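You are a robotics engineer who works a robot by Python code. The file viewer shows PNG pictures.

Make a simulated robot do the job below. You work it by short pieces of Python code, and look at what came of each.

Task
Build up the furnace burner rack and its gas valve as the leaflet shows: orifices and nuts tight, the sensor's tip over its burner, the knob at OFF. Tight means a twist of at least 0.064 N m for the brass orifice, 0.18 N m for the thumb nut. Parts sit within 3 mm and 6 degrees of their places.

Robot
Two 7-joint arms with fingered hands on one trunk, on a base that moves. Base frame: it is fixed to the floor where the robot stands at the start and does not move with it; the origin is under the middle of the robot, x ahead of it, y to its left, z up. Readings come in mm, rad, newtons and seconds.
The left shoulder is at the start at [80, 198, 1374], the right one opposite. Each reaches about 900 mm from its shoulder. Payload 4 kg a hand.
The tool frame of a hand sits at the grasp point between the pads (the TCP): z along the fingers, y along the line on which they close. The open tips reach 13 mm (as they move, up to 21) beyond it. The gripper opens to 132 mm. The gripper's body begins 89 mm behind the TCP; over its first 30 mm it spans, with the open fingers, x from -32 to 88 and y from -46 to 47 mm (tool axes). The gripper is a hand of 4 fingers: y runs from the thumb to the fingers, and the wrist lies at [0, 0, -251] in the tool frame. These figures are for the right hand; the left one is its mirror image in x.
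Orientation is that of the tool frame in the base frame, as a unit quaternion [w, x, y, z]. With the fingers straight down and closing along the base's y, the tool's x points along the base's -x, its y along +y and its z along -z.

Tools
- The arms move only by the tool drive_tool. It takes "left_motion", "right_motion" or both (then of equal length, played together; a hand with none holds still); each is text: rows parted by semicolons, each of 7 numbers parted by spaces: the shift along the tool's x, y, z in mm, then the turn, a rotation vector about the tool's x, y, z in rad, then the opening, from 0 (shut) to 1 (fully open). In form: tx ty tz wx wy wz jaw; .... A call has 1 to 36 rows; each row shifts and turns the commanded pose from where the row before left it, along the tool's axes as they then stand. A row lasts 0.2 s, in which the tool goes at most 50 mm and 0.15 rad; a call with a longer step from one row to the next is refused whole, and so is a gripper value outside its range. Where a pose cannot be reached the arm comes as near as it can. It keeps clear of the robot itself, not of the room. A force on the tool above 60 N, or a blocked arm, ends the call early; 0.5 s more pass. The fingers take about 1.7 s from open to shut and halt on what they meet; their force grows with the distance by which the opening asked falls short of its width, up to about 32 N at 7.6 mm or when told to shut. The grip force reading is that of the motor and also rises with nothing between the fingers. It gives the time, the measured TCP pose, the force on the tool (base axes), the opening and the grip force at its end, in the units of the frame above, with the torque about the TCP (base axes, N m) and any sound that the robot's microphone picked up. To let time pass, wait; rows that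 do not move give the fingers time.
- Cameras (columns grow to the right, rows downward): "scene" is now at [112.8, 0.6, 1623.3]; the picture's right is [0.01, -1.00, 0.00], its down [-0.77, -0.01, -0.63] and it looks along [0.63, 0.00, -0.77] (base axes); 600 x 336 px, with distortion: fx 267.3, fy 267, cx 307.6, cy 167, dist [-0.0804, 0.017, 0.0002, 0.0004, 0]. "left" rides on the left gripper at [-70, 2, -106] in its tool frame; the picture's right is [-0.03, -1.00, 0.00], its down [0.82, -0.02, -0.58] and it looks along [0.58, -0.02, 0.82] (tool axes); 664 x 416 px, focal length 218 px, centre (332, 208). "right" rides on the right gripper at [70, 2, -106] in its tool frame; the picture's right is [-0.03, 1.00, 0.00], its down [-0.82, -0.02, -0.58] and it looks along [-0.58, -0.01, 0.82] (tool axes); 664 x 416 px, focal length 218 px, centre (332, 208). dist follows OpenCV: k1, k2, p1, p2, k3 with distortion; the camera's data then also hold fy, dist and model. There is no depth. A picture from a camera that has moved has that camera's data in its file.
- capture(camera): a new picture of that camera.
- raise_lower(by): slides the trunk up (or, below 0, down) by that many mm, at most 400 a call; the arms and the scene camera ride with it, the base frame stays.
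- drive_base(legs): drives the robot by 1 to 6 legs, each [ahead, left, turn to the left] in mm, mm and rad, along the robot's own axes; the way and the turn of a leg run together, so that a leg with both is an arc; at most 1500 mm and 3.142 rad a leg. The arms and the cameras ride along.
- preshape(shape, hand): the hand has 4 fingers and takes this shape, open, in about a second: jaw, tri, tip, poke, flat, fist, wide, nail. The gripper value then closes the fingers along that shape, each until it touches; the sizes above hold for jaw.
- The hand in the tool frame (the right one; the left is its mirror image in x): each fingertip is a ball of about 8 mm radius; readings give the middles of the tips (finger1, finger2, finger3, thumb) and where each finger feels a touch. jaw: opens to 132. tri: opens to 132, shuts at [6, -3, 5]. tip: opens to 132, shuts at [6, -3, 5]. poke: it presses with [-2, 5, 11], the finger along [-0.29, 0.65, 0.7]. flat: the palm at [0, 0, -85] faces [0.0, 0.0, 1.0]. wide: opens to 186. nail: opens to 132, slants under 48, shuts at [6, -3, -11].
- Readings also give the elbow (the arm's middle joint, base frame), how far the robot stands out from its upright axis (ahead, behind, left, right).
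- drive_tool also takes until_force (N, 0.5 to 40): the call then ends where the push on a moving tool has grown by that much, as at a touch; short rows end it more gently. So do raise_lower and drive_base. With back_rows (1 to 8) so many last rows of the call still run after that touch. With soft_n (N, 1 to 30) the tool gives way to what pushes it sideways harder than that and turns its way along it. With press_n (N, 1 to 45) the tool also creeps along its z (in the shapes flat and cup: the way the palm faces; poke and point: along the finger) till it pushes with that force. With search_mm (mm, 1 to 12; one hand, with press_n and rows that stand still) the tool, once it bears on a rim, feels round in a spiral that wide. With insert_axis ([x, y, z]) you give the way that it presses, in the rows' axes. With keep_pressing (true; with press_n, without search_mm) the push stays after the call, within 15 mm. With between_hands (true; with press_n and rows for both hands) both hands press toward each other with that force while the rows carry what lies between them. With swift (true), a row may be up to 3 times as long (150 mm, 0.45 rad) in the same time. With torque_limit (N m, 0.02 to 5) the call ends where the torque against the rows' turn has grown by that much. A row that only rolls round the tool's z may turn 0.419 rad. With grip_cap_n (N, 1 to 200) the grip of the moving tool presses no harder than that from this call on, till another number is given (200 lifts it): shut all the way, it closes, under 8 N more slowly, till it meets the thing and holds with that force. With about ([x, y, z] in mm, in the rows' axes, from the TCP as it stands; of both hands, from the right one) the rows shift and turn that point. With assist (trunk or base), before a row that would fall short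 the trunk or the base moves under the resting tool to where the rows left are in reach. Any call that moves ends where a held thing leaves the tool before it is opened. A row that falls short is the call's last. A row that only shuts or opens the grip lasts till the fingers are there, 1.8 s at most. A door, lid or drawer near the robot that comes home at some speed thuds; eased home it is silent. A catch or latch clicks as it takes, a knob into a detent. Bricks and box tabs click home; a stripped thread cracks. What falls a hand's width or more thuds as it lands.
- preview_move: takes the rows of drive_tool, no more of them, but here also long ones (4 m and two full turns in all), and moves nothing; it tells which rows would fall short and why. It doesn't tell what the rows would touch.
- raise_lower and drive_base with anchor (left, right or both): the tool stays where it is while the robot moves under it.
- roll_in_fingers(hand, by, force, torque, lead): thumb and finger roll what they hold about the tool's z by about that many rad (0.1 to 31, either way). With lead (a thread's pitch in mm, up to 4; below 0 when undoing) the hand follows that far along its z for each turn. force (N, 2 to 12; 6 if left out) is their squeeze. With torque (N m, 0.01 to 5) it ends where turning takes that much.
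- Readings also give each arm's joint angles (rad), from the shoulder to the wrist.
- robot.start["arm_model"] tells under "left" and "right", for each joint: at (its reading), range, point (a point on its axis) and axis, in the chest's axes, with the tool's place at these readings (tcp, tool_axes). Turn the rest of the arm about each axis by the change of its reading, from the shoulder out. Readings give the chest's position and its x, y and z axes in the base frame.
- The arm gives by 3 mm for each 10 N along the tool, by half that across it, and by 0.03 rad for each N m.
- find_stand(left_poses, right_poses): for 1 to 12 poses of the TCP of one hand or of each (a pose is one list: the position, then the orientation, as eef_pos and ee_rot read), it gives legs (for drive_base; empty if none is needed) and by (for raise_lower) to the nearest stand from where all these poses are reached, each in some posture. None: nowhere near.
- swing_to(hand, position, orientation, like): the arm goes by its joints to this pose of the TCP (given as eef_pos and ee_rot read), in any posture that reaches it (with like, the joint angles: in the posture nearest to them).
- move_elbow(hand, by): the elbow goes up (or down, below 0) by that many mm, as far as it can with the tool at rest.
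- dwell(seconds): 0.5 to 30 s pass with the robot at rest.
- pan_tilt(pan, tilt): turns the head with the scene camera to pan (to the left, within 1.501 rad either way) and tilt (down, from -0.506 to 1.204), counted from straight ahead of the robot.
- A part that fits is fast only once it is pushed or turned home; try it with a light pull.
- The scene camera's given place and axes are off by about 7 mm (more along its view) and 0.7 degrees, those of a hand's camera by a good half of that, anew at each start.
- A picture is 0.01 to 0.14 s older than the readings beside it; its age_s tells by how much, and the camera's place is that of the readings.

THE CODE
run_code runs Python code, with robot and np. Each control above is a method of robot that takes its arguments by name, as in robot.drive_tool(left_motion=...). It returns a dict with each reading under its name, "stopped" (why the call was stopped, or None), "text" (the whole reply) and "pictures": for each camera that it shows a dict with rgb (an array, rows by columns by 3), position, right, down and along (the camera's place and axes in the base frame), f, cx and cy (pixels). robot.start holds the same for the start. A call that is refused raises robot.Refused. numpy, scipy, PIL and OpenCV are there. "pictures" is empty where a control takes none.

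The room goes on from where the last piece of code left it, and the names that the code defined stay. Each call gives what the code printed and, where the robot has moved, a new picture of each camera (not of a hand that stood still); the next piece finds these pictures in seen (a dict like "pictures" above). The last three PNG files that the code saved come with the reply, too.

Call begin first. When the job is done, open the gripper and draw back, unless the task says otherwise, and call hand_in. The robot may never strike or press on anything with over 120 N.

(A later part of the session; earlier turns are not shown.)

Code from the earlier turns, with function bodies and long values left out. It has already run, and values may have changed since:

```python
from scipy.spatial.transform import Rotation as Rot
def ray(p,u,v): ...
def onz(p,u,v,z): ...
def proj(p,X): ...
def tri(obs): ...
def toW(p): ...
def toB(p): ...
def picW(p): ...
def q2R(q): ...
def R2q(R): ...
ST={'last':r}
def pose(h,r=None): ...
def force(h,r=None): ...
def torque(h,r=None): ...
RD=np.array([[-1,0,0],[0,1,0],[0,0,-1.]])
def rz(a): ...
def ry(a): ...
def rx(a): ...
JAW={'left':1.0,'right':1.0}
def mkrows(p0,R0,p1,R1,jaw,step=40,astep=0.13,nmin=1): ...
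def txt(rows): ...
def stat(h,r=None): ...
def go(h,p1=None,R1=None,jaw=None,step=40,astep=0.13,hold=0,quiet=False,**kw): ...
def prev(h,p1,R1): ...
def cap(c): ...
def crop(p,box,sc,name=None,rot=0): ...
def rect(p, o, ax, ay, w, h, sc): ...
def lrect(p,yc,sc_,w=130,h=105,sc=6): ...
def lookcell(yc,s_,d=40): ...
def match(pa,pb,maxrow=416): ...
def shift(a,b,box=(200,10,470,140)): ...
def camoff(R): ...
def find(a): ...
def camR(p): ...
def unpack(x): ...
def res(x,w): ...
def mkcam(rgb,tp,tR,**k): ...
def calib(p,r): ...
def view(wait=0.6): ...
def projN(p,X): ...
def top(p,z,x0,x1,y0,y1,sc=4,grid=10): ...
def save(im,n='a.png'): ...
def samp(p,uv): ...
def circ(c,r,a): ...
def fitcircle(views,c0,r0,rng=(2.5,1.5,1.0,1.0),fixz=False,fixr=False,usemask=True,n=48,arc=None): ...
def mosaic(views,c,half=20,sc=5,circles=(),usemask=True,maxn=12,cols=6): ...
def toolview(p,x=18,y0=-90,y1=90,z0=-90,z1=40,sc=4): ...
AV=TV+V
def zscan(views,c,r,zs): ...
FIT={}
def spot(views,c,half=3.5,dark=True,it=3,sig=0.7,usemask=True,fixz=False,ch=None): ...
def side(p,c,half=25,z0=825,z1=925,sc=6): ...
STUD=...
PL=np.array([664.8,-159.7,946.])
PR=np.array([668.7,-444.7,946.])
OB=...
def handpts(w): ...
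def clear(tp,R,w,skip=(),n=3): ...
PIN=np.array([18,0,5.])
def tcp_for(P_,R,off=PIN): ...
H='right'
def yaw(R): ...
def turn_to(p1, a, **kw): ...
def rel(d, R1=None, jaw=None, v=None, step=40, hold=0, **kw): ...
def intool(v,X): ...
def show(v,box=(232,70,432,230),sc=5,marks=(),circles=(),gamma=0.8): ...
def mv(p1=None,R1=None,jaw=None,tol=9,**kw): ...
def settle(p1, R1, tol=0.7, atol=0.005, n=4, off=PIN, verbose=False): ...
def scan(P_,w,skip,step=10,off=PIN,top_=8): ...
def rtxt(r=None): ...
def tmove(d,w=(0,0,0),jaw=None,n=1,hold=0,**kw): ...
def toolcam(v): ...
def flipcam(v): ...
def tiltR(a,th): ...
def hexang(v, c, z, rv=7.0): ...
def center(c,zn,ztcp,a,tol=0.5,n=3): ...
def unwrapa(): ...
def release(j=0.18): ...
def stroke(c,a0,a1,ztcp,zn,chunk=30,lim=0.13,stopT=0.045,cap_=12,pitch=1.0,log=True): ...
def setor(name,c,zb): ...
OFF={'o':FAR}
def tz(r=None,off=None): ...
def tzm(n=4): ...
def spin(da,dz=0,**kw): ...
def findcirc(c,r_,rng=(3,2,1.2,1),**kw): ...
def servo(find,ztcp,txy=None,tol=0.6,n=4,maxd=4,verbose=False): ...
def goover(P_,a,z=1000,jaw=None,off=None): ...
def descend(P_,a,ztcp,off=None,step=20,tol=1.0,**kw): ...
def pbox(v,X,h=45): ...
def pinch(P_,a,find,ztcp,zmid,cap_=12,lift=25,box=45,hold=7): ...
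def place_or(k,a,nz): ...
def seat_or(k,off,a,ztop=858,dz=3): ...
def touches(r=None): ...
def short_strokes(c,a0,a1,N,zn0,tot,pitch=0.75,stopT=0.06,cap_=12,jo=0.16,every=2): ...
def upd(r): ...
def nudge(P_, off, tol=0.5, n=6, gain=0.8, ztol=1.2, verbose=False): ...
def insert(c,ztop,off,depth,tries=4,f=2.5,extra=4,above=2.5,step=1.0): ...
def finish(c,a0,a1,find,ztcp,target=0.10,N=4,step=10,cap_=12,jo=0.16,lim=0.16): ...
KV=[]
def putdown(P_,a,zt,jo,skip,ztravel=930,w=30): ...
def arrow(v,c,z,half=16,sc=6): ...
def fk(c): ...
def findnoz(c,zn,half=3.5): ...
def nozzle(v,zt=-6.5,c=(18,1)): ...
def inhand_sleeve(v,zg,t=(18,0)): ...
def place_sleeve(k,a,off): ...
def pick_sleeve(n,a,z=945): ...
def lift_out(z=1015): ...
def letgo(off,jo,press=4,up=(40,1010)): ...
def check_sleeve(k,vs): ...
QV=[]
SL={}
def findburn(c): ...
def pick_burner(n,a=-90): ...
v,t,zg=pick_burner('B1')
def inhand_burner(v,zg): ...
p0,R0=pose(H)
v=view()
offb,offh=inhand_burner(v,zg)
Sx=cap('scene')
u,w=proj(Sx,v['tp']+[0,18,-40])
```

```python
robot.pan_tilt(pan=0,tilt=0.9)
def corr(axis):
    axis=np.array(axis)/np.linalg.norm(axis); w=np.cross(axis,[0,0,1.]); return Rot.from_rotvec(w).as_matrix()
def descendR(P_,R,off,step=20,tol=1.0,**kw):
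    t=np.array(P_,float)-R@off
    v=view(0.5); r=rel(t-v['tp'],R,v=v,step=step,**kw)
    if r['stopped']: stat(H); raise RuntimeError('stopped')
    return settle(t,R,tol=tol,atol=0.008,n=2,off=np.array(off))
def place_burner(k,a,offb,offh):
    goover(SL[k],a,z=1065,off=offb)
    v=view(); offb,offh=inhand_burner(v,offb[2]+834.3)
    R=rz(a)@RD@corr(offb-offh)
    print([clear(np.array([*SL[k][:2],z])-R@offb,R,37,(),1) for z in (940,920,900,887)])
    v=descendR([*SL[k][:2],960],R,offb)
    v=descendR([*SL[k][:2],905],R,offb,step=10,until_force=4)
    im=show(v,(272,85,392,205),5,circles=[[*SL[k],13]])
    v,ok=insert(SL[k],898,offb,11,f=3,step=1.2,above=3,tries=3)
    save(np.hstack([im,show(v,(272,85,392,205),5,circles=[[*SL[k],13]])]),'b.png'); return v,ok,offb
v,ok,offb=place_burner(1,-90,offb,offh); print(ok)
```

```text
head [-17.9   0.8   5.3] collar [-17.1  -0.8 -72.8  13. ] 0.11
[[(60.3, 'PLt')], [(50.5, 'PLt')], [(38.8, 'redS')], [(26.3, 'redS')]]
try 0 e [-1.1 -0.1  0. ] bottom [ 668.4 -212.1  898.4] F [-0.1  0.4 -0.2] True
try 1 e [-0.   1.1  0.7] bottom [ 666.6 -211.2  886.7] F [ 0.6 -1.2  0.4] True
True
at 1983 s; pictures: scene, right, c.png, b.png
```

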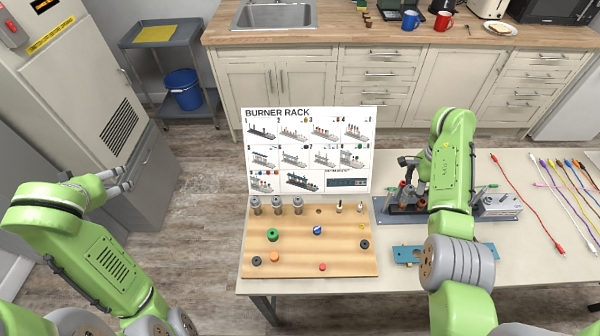

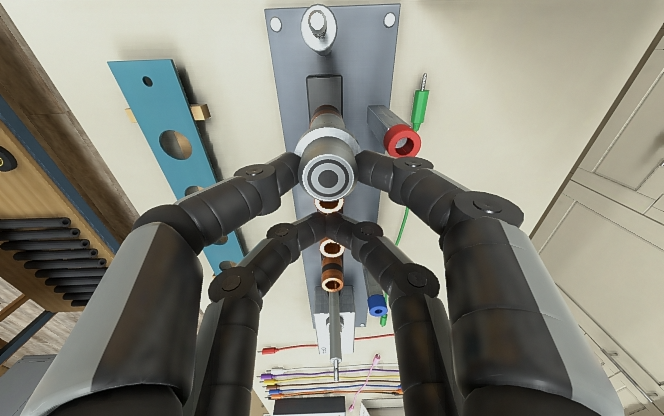

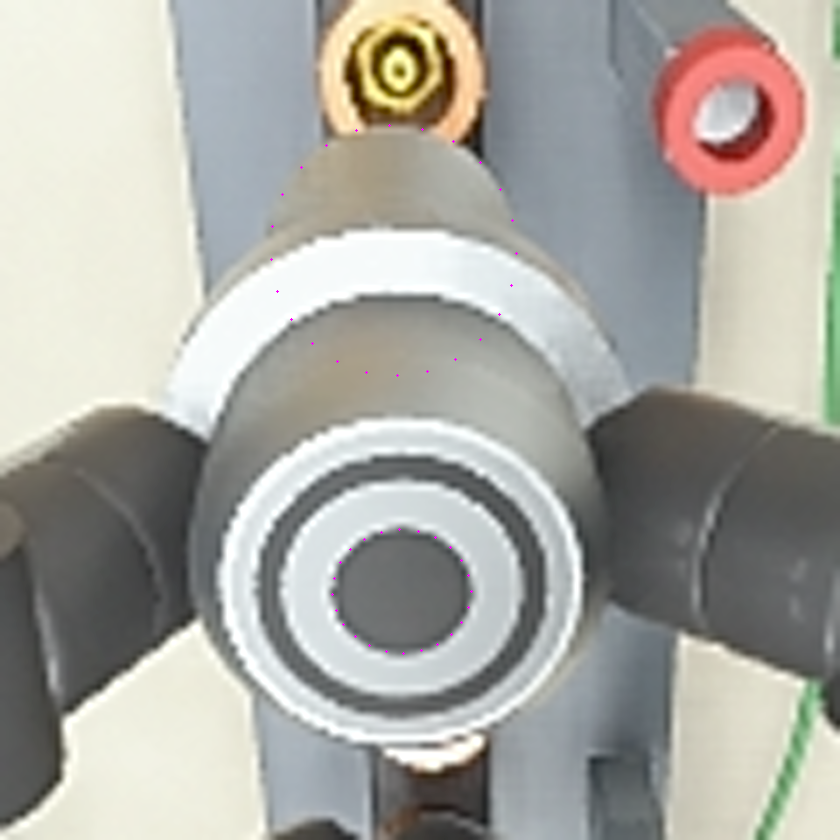

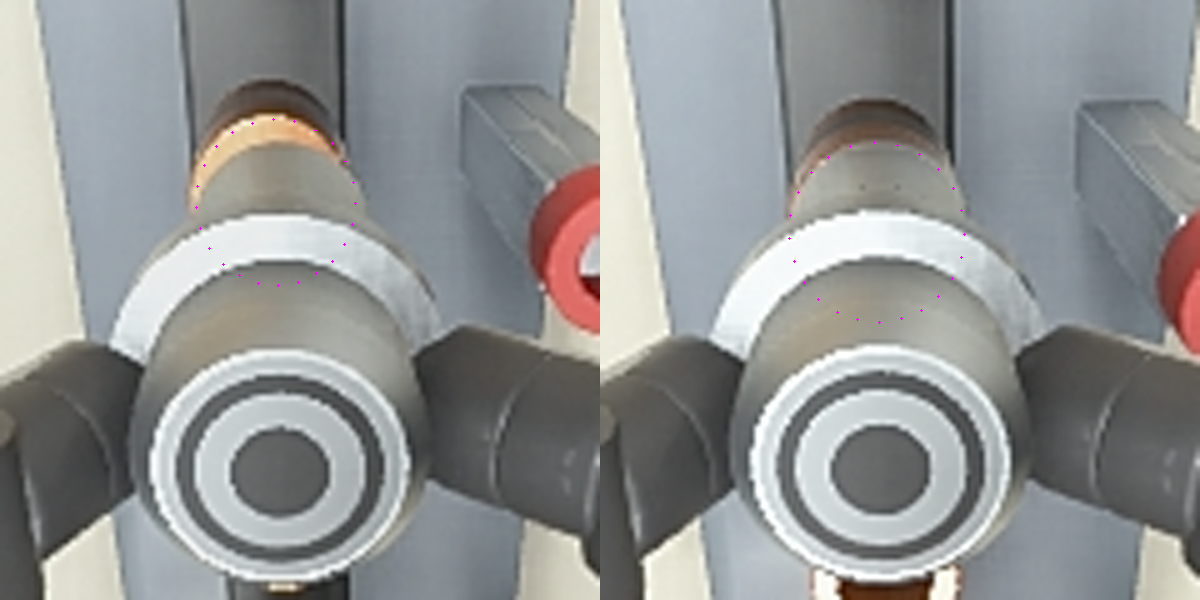

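```python
def check_burner(k,vs):
    print([findburn(np.array([*SL[k][:2],965]))(u).round(1) for u in vs],STUD[k])
    OB['bu%d'%k]=(*STUD[k][:2],18,944);OB['bu%dt'%k]=(*STUD[k][:2],14,965)
vs=letgo(offb,0.29,press=3,up=(40,1020)); check_burner(1,vs)
v,t,zg=pick_burner('B2')
p0,R0=pose(H); mv([p0[0],p0[1],1065],R0)
v,ok,offb=place_burner(2,-90,np.array([18,0,zg-834.3]),None); print(ok)
```

```text
pressed [ 666.4 -211.2  886.8] [0.26, 0.13, 2.14]
open None [-0.01, -0.14, 0.23]
[array([ 666.3, -212.5,  965. ]), array([ 666.1, -211.2,  965. ])] [ 665.6 -212.2  858. ]
[659.378 120.052 912.4  ] [661.022 120.303 912.4  ]
[[(54.5, 'B3t')], [(48.8, 'B3t')], [(45.6, 'B3')]]
  servo [660.  120.4 912.4] [0.3 0.6] 0.6
  servo [659.5 120.  912.4] [ 0.3 -0.4] -0.1
touch None
grip 15.7 [[19.3, 16.4, 8.6], None, None, [17.8, -15.2, 4.5]] [660.753 102.613 907.04 ]
[[19.2, 15.6, 9.1], None, None, [17.9, -15.2, 4.8]] 22.3
head [-19.    0.4   5.4] collar [-18.1  -2.  -72.7  13. ] 0.24
[[(59.0, 'bu1t')], [(48.7, 'bu1t')], [(44.4, 'bu1t')], [(41.3, 'bu1')]]
try 0 e [-0.1 -0.1  0.7] bottom [ 667.1 -272.5  885.9] F [-0.7 -0.1 -0.2] True
True
at 2029 s; pictures: scene, right, c.png, b.png
```

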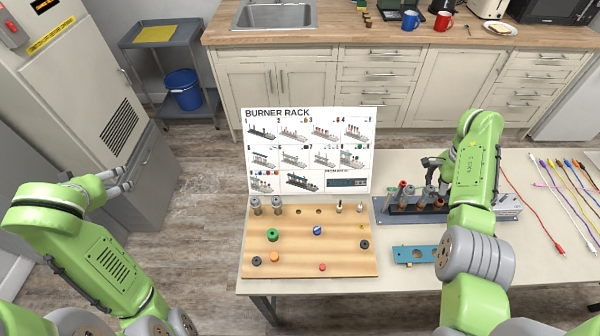

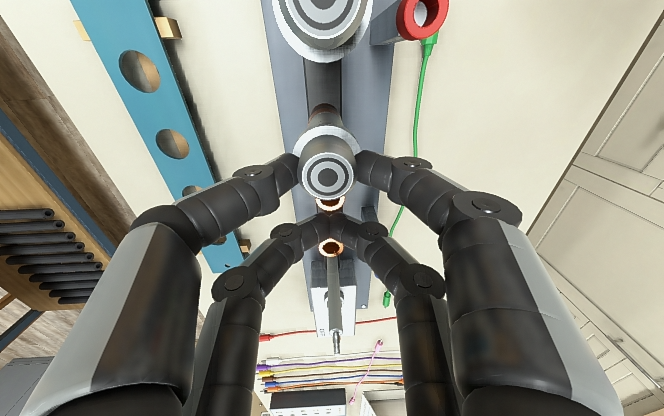

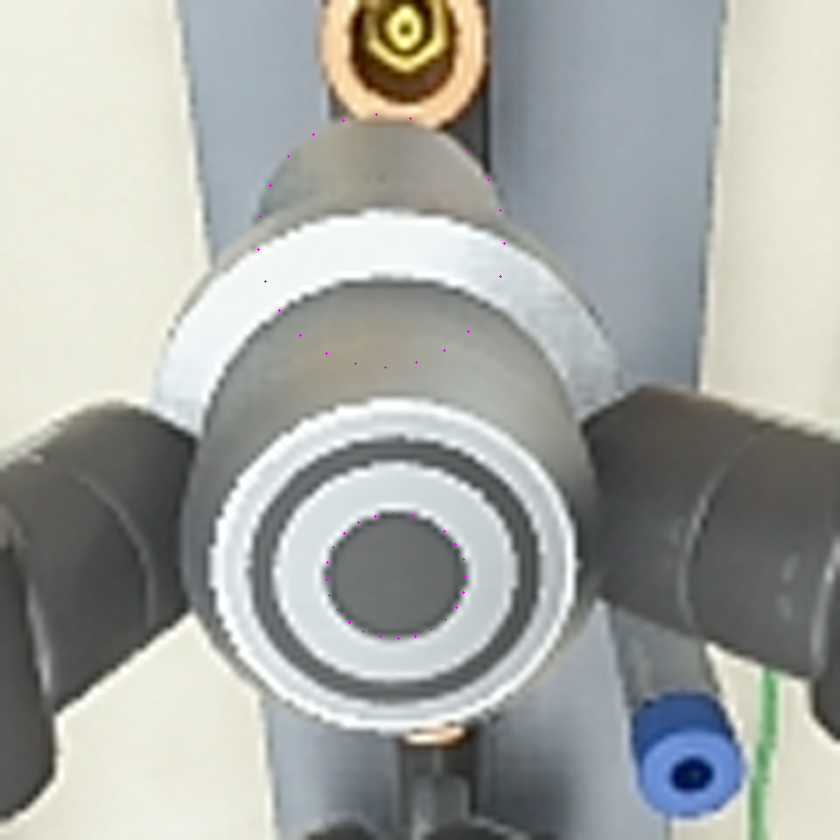

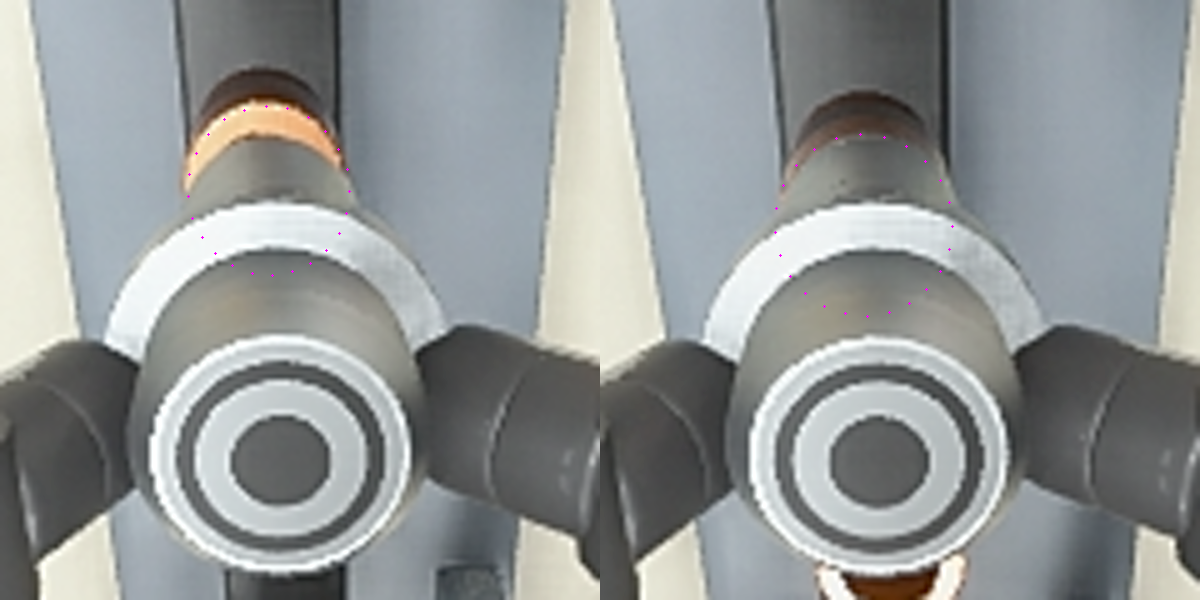

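```python
vs=letgo(offb,0.29,press=3,up=(40,1020)); check_burner(2,vs)
v,t,zg=pick_burner('B3')
p0,R0=pose(H); mv([p0[0],p0[1],1065],R0)
v,ok,offb=place_burner(3,-90,np.array([18,0,zg-834.3]),None); print(ok)
if ok: vs=letgo(offb,0.29,press=3,up=(40,1020)); check_burner(3,vs)
print(scan([*STUD[4][:2],954],38,(),5,PIN,8))
```

```text
pressed [ 667.4 -272.5  885.7] [0.17, -0.18, 3.14]
open None [-0.02, 0.29, 0.03]
[array([ 666.8, -272.7,  965. ]), array([ 667. , -272.4,  965. ])] [ 666.5 -272.3  858. ]
[658.755 186.471 912.4  ] [660.123 186.093 912.4  ]
[[(54.9, 'B4t')], [(49.2, 'B4t')], [(45.9, 'B4')]]
  servo [658.1 186.7 912.4] [ 0.1 -0.8] 0.8
  servo [659.  186.4 912.4] [0.5 0. ] -0.9
touch None
grip 15.4 [[18.8, 17.4, 9.2], None, None, [17.4, -13.3, 5.9]] [659.039 169.017 907.181]
[[18.7, 17.1, 8.9], None, None, [18.3, -13.5, 4.9]] 21.6
head [-18.    1.6   5.2] collar [-17.7  -0.9 -72.9  13. ] 0.18
[[(57.5, 'bu2t')], [(46.9, 'bu2t')], [(42.4, 'bu2t')], [(32.2, 'blueS')]]
try 0 e [-0.3 -0.1 -1.1] bottom [ 668.8 -331.   898.3] F [ 1.   0.3 -1.2] True
try 1 e [ 0.2 -0.4  0.2] bottom [ 669.2 -331.3  886.5] F [-0.6  0.4 -0.6] True
True
pressed [ 669.1 -331.3  886.3] [-0.56, -0.66, 2.47]
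open None [0.06, -0.07, -0.12]
[array([ 669.8, -331.4,  965. ]), array([ 669. , -331.3,  965. ])] [ 667.4 -332.2  858. ]
[(-90, (16.9, 'PR')), (-85, (14.3, 'PR')), (-95, (13.2, 'PR')), (90, (12.1, 'bu3')), (-80, (10.8, 'PR')), (-100, (9.7, 'PR')), (95, (9.5, 'bu3')), (85, (8.8, 'bu3'))]
at 2103 s; pictures: scene, right, c.png, b.png
```

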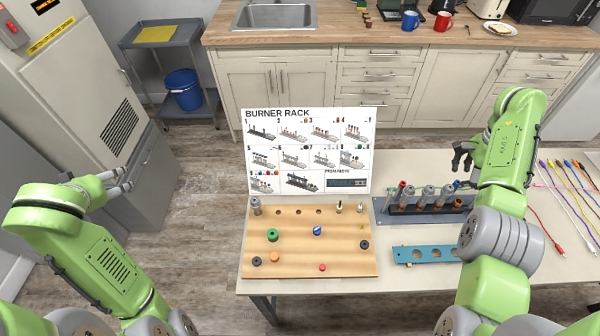

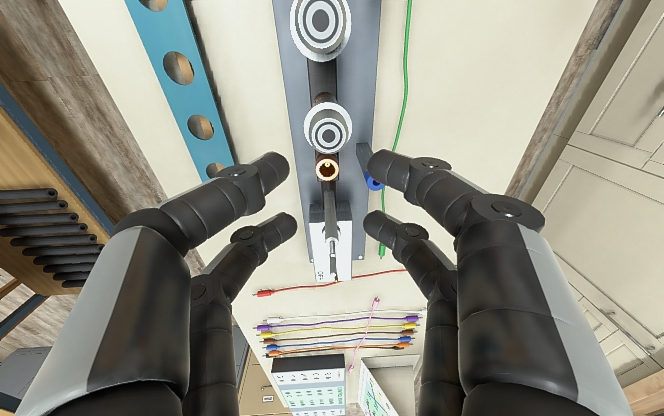

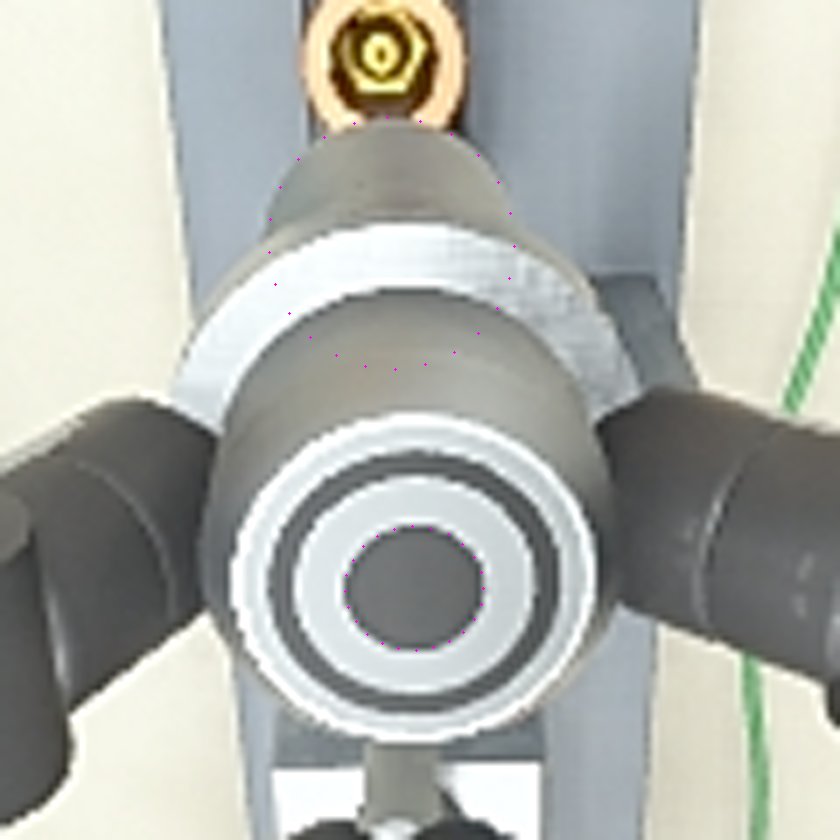

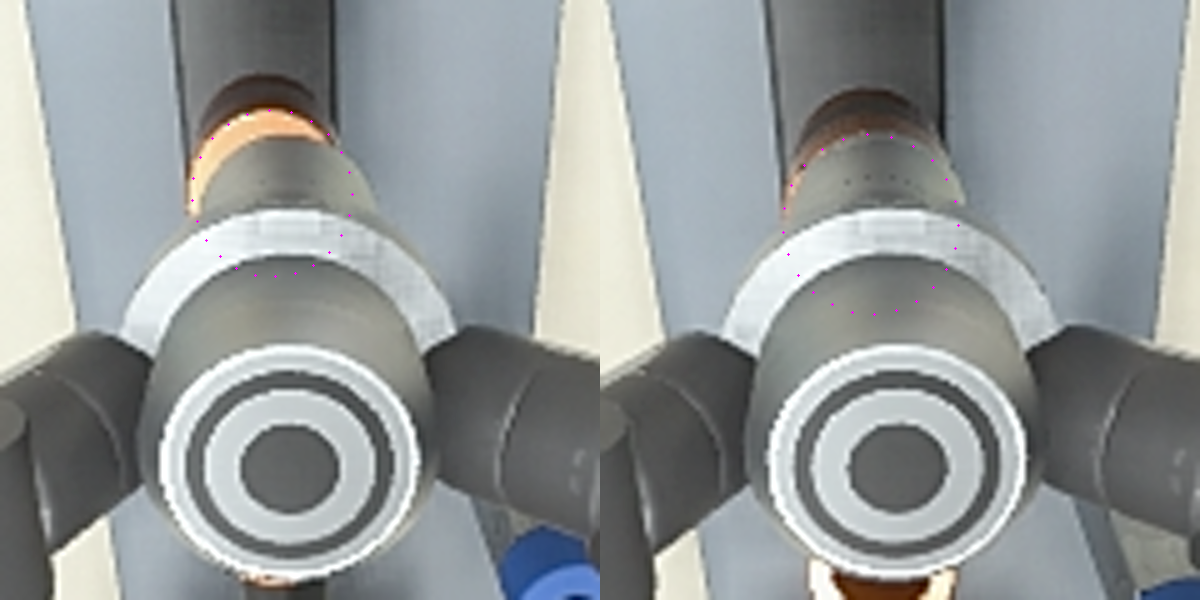

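```python
v,t,zg=pick_burner('B4')
p0,R0=pose(H); mv([p0[0],p0[1],1065],R0)
v,ok,offb=place_burner(4,-90,np.array([18,0,zg-834.3]),None); print(ok)
if ok: vs=letgo(offb,0.29,press=3,up=(40,1020)); check_burner(4,vs)
```

```text
[657.704 252.548 912.4  ] [659.228 252.261 912.4  ]
[[(83.0, 'coil')], [(66.5, 'coil')], [(53.6, 'coil')]]
  >> 2118.0 {'right hand out of reach, approached as far as the arm can': 'row 3 (row 3: joint 7 at its end (1 is at the shoulder); short by 6.0 mm and 0.0 rad)'}
  servo [657.6 253.2 912.4] [0.6 0.7] 21.3
  >> 2118.8 {'right hand out of reach, approached as far as the arm can': 'row 1 (row 1: joint 7 at its end (1 is at the shoulder); short by 21.0 mm and 0.0 rad)'}
  servo [657.6 253.3 912.4] [0.6 0.7] 21.3
  >> 2119.6 {'right hand out of reach, approached as far as the arm can': 'row 1 (row 1: joint 7 at its end (1 is at the shoulder); short by 21.0 mm and 0.0 rad)'}
  servo [657.6 253.3 912.4] [0.6 0.7] 21.3
  >> 2120.4 {'right hand out of reach, approached as far as the arm can': 'row 1 (row 1: joint 7 at its end (1 is at the shoulder); short by 22.0 mm and 0.0 rad)'}
  servo [657.6 253.3 912.4] [0.6 0.7] 21.3
  >> 2121.2 {'right hand out of reach, approached as far as the arm can': 'row 1 (row 1: joint 7 at its end (1 is at the shoulder); short by 21.0 mm and 0.0 rad)'}
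  servo [657.6 253.3 912.4] [0.6 0.7] 21.3
touch None
grip 22.4 None [656.825 234.726 927.75 ]
None 22.2
Traceback (most recent call last):
  File "code98", line 12, in place_burner
    v=view(); offb,offh=inhand_burner(v,offb[2]+834.3)
                        ~~~~~~~~~~~~~^^^^^^^^^^^^^^^^^
  File "code97", line 3, in inhand_burner
    f=flipcam(v); h=findburn(np.array([-18,0,912.4-zg]))(f)
                    ~~~~~~~~~~~~~~~~~~~~~~~~~~~~~~~~~~~~^^^
  File "code96", line 4, in f
    x=spot([v],[c[0],c[1],c[2]],4,fixz=True,usemask=False,sig=2.2)[0]
      ~~~~^^^^^^^^^^^^^^^^^^^^^^^^^^^^^^^^^^^^^^^^^^^^^^^^^^^^^^^^
  File "code34", line 17, in spot
    Q=np.array([onz(*o,c[2]) for o in obs]); c=np.median(Q,0); e=np.linalg.norm(Q-c,axis=1)
                                                                 ~~~~~~~~~~~~~~^^^^^^^^^^^^
numpy.exceptions.AxisError: axis 1 is out of bounds for array of dimension 1
at 2134 s; pictures: scene, right
```

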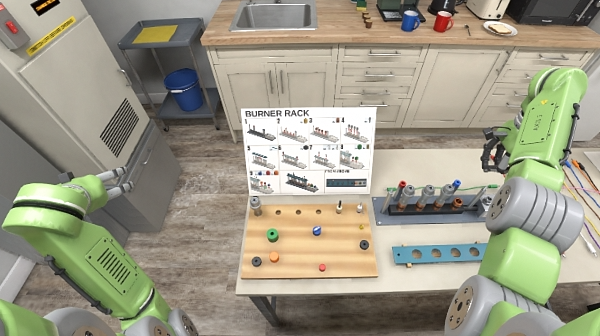

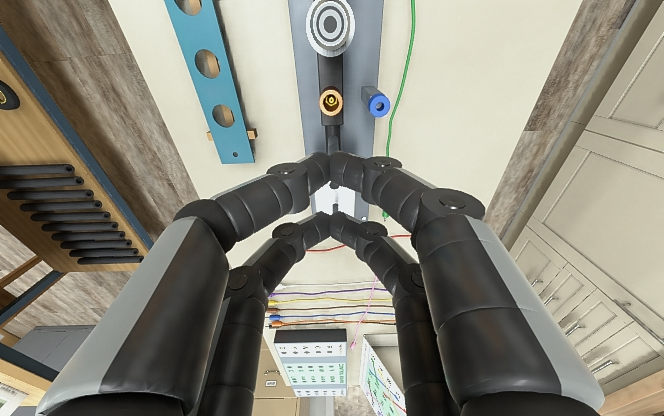

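```python
_servo=servo
def servo(find,ztcp,**kw):
    v,x,t=_servo(find,ztcp,**kw)
    if abs(v['tp'][2]-ztcp)>3: raise RuntimeError('height not reached')
    return v,x,t
v,t,zg=pick_burner2=None,None,None
OB['B4']=(*FIT['B4'][:2],18,891);OB['B4t']=(*FIT['B4'][:2],14,913)
goover([640,0],-30,z=1040,jaw=0.28)
v,t,zg=pick_burner('B4',-30)
assert touches() is not None
p0,R0=pose(H); mv([p0[0],p0[1],1065],R0)
v,ok,offb=place_burner(4,-90,np.array([18,0,zg-834.3]),None); print(ok)
if ok: vs=letgo(offb,0.29,press=3,up=(40,1020)); check_burner(4,vs)
```

```text
[657.469 252.57  912.4  ] [659.228 252.261 912.4  ]
[[(75.5, 'leaflet')], [(65.4, 'leaflet')], [(56.3, 'leaflet')]]
  servo [656.9 252.1 912.4] [ 0.5 -1.1] -1.0
  servo [657.8 252.5 912.4] [ 0.  -0.1] 0.9
touch None
grip 16.1 [[19.5, 14.8, 6.5], None, None, [18.0, -13.5, 5.2]] [673.501 243.75  907.663]
[[19.3, 16.4, 6.9], None, None, [18.0, -13.2, 5.1]] 22.1
head [-17.9   1.1   4.7] collar [-18.1  -1.4 -73.4  13. ] 0.19
[[(42.6, 'PRt')], [(27.0, 'PRt')], [(18.2, 'PRt')], [(16.3, 'PR')]]
try 0 e [ 0.8 -0.8  0.9] bottom [ 667.  -393.7  885.7] F [ 0.5  0.5 -0.6] True
True
pressed [ 667.5 -392.9  886.2] [0.32, -0.31, 2.66]
open None [0.27, 0.12, -0.06]
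[array([ 666.6, -392.3,  965. ]), array([ 667.2, -392.3,  965. ])] [ 668.  -392.3  858. ]
at 2194 s; pictures: scene, right, c.png, b.png
```

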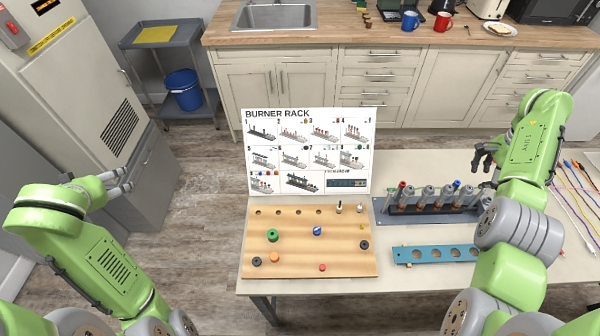

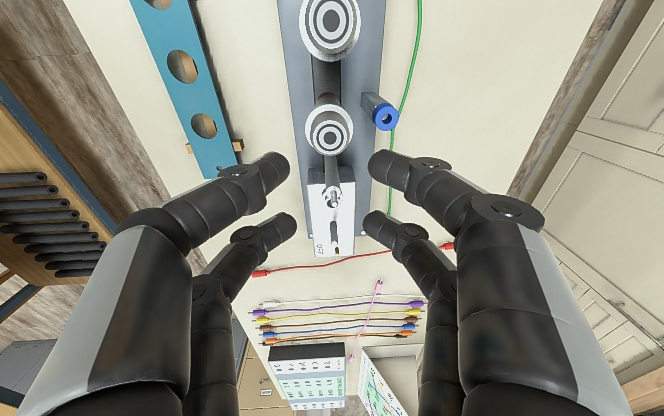

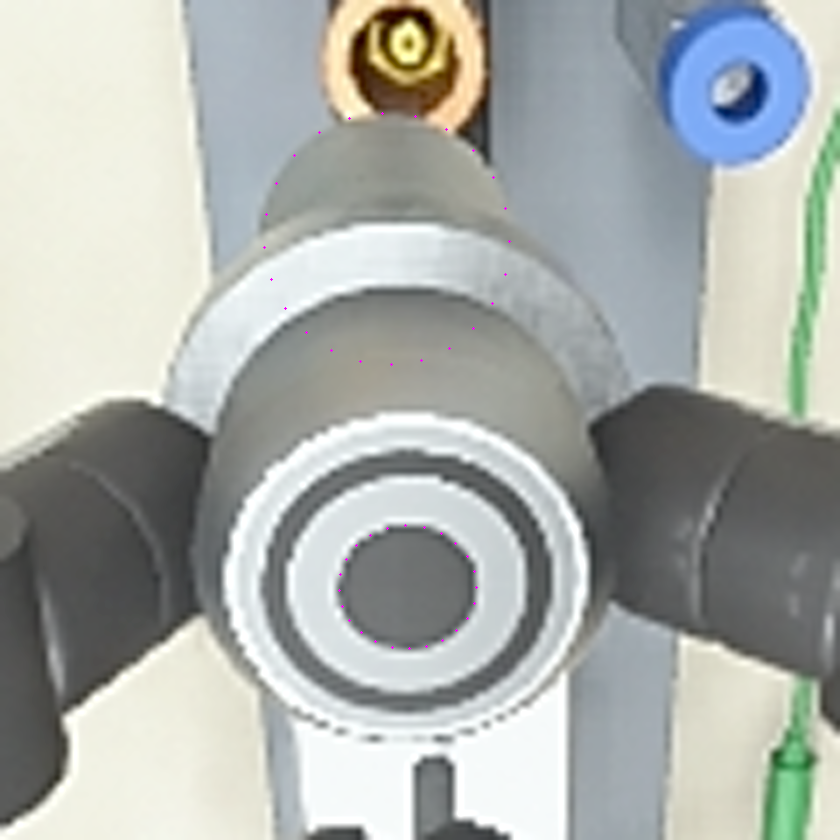

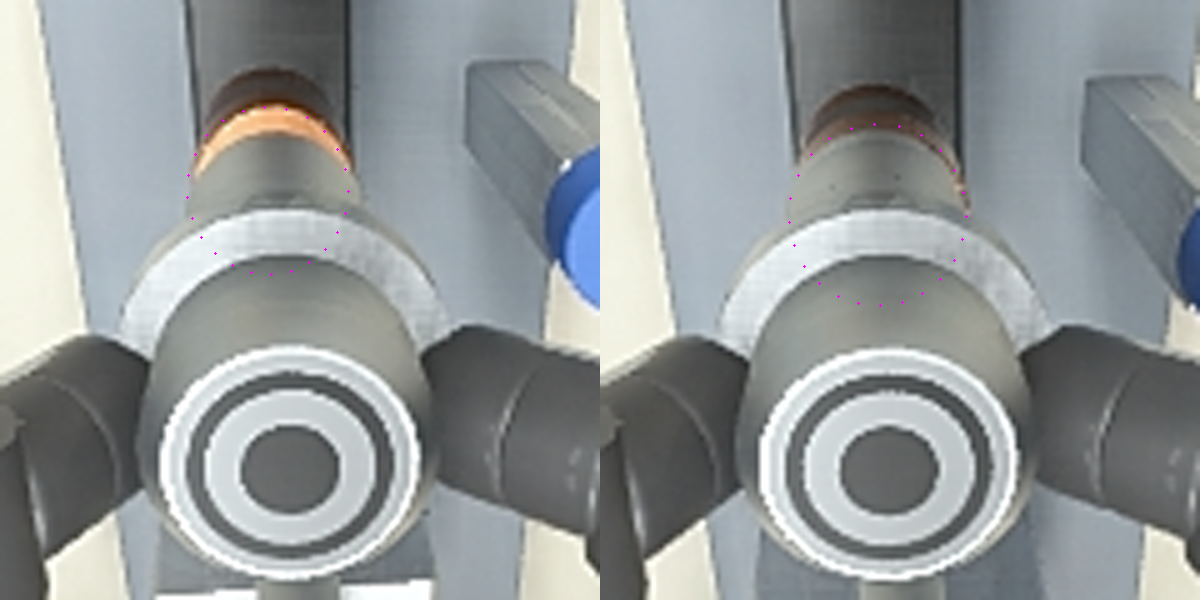

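```python
QV=[]
for p_,a in [([660,-330,1030],-90),([660,-220,1030],-90),([680,-220,1030],0),([680,-380,1030],0),([650,-390,1030],90),([650,-270,1030],90),([620,-240,1030],170),([620,-370,1030],170)]:
    turn_to(p_,a,jaw=1); QV.append(view())
PV=[]
for p_,a in [([540,-380,990],90),([540,-330,940],90),([550,-400,930],0),([550,-300,930],0),([550,-200,930],0),([520,-260,930],-90)]:
    turn_to(p_,a,jaw=1); PV.append(view())
BH={}
for k in STUD:
    x,e,n_=fitcircle(QV,[*STUD[k][:2],965],4.4,rng=(3,2,1.2,1)); x2=fitcircle(QV,x[:3],8.5,rng=(1.5,1))[0]; BH[k]=x[:3]; print(k,x.round(1),e,n_,x2.round(1),(x[:2]-STUD[k][:2]).round(1))
for n,c in(('PL',PL),('PR',PR)):
    print(n,fitcircle(QV,[*c[:2],966],2.2,rng=(2,1.2,1)),fitcircle(QV,[*c[:2],946],7,rng=(2,1.2,1)))
save(top(PV[3],838,470,560,-470,-130,4))
save(np.vstack([mosaic(QV,[*c[:2],966],10,11) for c in (PL,PR)]),'b.png')
```

```text
1 [ 666.6 -212.   964.8    4.5] 0.29 7 [ 666.6 -211.7  964.4    8. ] [1.  0.2]
2 [ 666.6 -272.6  964.9    4.5] 0.29 8 [ 666.8 -272.2  965.     8.1] [ 0.1 -0.3]
3 [ 668.8 -332.   965.     4.5] 0.24 8 [ 668.9 -331.1  965.     8.5] [1.4 0.2]
4 [ 666.5 -392.6  965.     4.5] 0.28 7 [ 666.7 -392.5  964.7    8.9] [-1.5 -0.3]
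PL (array([ 664.634, -158.524,  965.825,    2.041]), 0.46, 7) (array([ 664.764, -158.116,  946.178,    6.598]), 0.42, 7)
PR (array([ 668.594, -444.797,  966.389,    2.319]), 0.4, 6) (array([ 668.641, -445.76 ,  946.716,    6.639]), 0.29, 6)
at 2231 s; pictures: scene, right, a.png, b.png
```

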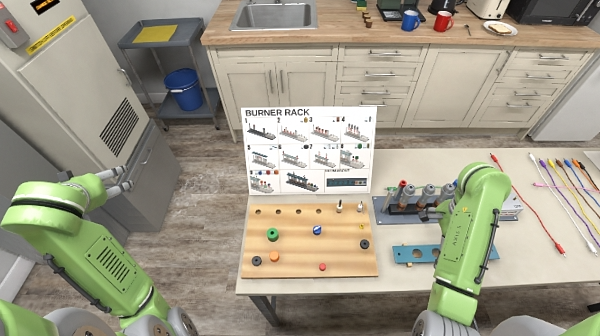

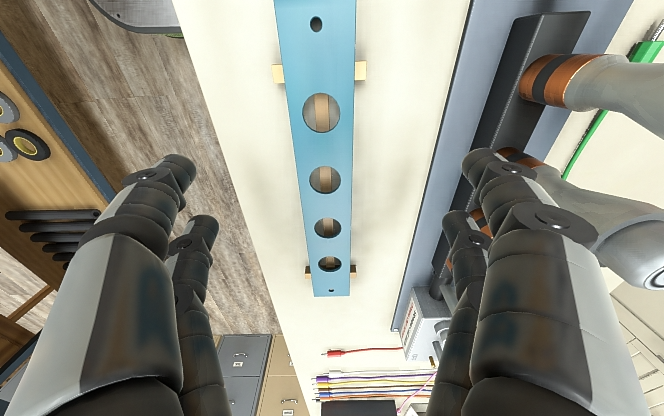

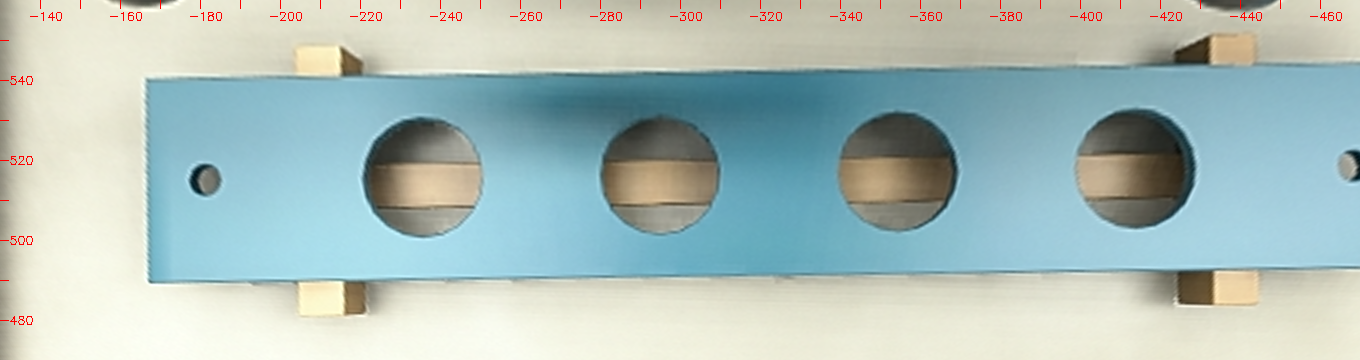

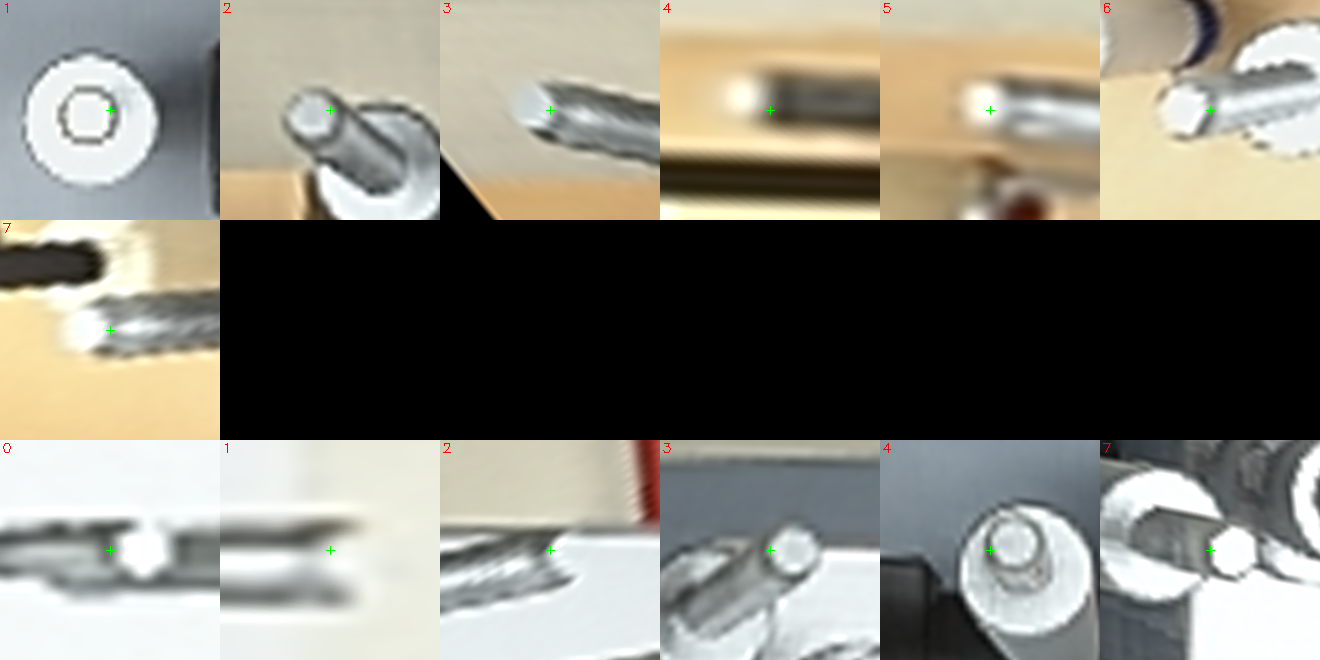

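```python
for n,c in(('PL',(664.5,-157.6)),('PR',(668.7,-447.2))):
    print(n,fitcircle(QV,[*c,965.5],2.2,rng=(1,1,0.8)),spot(QV,[*c,965.5],2,dark=False,sig=1.3))
PH=[]
for c,r_ in [((515.2,-181.3),3.7),((515.8,-235.8),15),((516.3,-295),15),((517,-354.6),15),((517.8,-414),15),((518.6,-468.5),3.7)]:
    x,e,k=fitcircle(PV,[*c,837],r_,rng=(2.5,1.5,1,1),arc=(0,100)); PH.append(x); print(x.round(1),e,k)
save(np.vstack([mosaic(PV,x[:3],18,6,[x]) for x in (PH[0],PH[2],PH[5])]))
save(np.hstack([side(u,(515,-166),40,815,850,8) for u in (PV[2],PV[3])]),'b.png')
```

```text
PL (array([ 664.512, -157.761,  965.9  ,    2.054]), 0.28, 7) (array([ 665.148, -156.474,  964.057]), 0.6, 3)
PR (array([ 668.597, -446.884,  966.09 ,    2.158]), 0.27, 6) (array([ 669.114, -446.758,  966.644]), 0.4, 4)
[ 515.  -180.   835.9    3.6] 0.35 6
[ 516.  -235.2  835.7   15.3] 0.31 6
[ 516.7 -295.1  836.1   15. ] 0.32 6
[ 517.5 -355.1  836.1   15. ] 0.29 6
[ 518.3 -415.6  835.6   15.1] 0.25 5
[ 519.2 -471.   835.2    3.9] 0.22 4
at 2231 s; pictures: a.png, b.png
```

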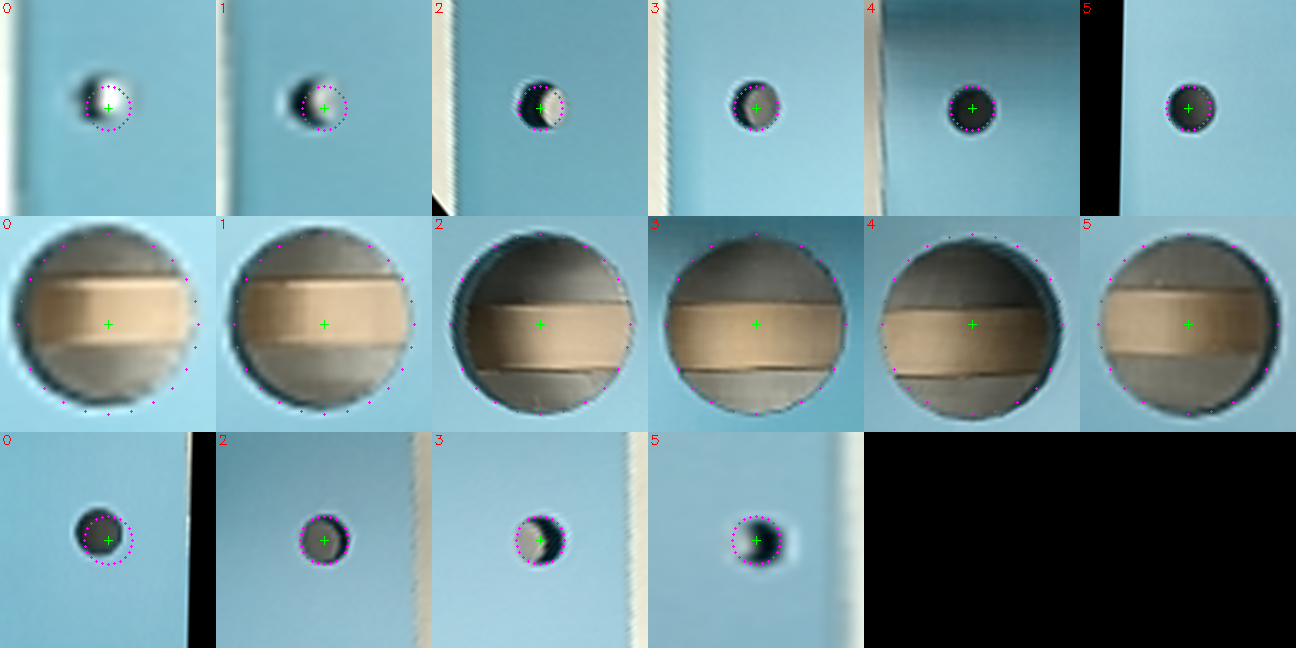

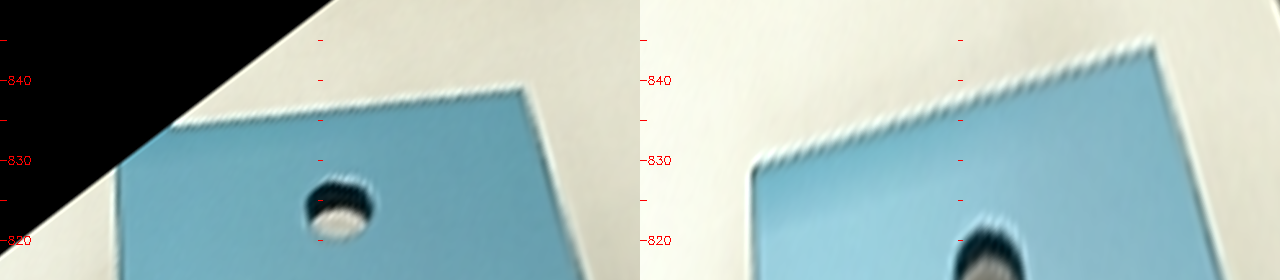

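```python
PL=np.array([664.6,-157.5,946.]);PR=np.array([668.7,-447.1,946.])
OB['PL']=(*PL[:2],7,946);OB['PLt']=(*PL[:2],3,966);OB['PR']=(*PR[:2],7,946);OB['PRt']=(*PR[:2],3,966)
PC=np.array([517.1,-325.2,836.]); RC=np.array([666.65,-302.3]); AR=0.81
MID=np.array([0,0,5.]); OFF['o']=MID
a=90+AR
mv([530,-300,940]); turn_to([530,-320,940],a)
upd(robot.preshape(shape='jaw',hand='right')); JAW[H]=1
tmove([0,0,0],jaw=0.48,hold=2)
v=descend(PC,a,900); v=descend(PC,a,858,step=10)
def holes(v,z,ks=(2,3)):
    return [fitcircle([v],[*PH[k][:2],z],15,fixz=True,fixr=True,usemask=False,arc=(0,100))[0][:3] for k in ks]
print([intool(v,h).round(1) for h in holes(v,836)],v['tips'],ST['last']['right_grip_width'])
save(show(v,(182,20,482,300),3,circles=PH[:4]))
```

```text
[array([-31.1,   0.5,  22.4]), array([29.2,  0.5, 22.3])] [[ 17.5  39.1   4.6]
 [-18.5  38.8   5. ]
 [-17.3 -38.9   5.2]
 [ 17.6 -40.    5.3]] 62.8
at 2247 s; pictures: scene, right, a.png
```

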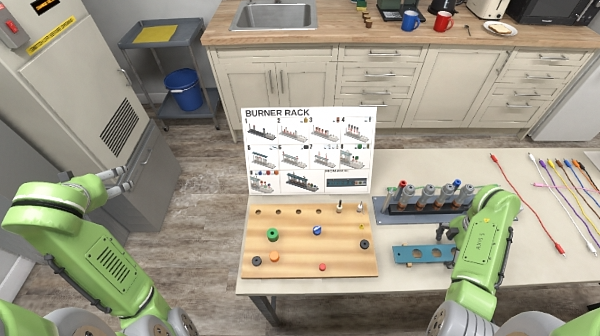

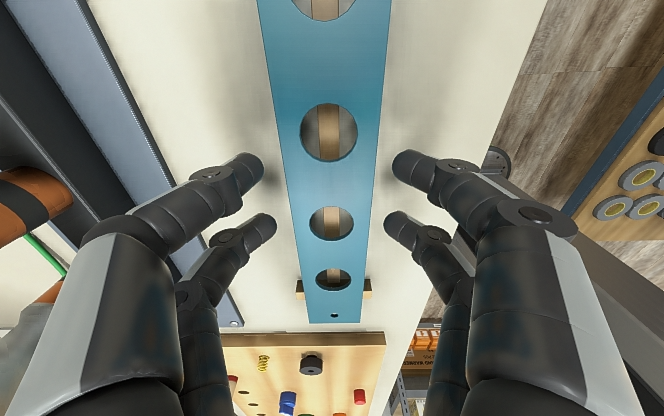

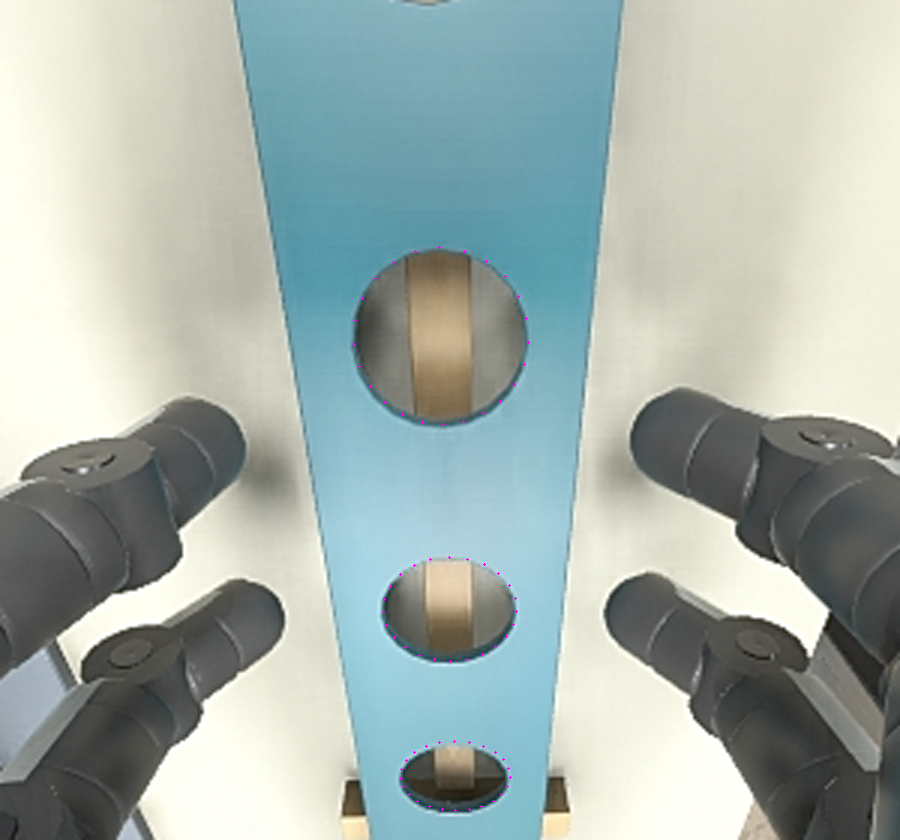

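```python
tmove([0,0,0],jaw=0.17,hold=2)
r=tmove([0,0,14],n=20,until_force=2); stat(H)
r=tmove([0,0,0],hold=6,press_n=2)
for i in range(2):
    v=view(); T_=touches(); print(v['tp'],T_,ST['last']['right_mean force'],v['tips'][:,2],[(v['tp']+v['tR']@np.array(q))[2].round(1) for q in (T_ or []) if q])
    print([fitcircle([v],[*PH[k][:2],836],15,fixr=True,usemask=False,arc=(0,100))[0].round(1) for k in (3,)])
tmove([0,0,-8],n=2); tmove([0,0,0],jaw=0.46,hold=2)
```

```text
right t 2251.8 p [ 517.2 -325.4  852.1] z [ 0.002  0.    -1.   ] y [-1.    -0.011 -0.002] F [0.5 0.3 1.3] T [-0.02 -0.01 -0.01] w 23.1 g 0.0 stop stopped in row 11 (right hand): the force on the tool changed by as much as was asked; the commanded pose now lies on the row's line, as far along as the tool got
[ 517.483 -325.606  852.576] [[18.4, 18.0, 14.3], [-18.5, 18.3, 14.3], None, None] [0.22, 0.59, 1.35] [5.2 4.5 5.6 5.2] [np.float64(838.3), np.float64(838.3)]
[array([ 517.9, -352.5,  832.2,   15. ])]
[ 517.446 -325.653  852.634] [[18.6, 19.3, 13.9], None, None, None] [-0.2, 0.55, 1.16] [4.6 4.5 5.6 5.2] [np.float64(838.8)]
[array([ 517.7, -353.5,  834.3,   15. ])]
at 2257 s; pictures: scene, right
```

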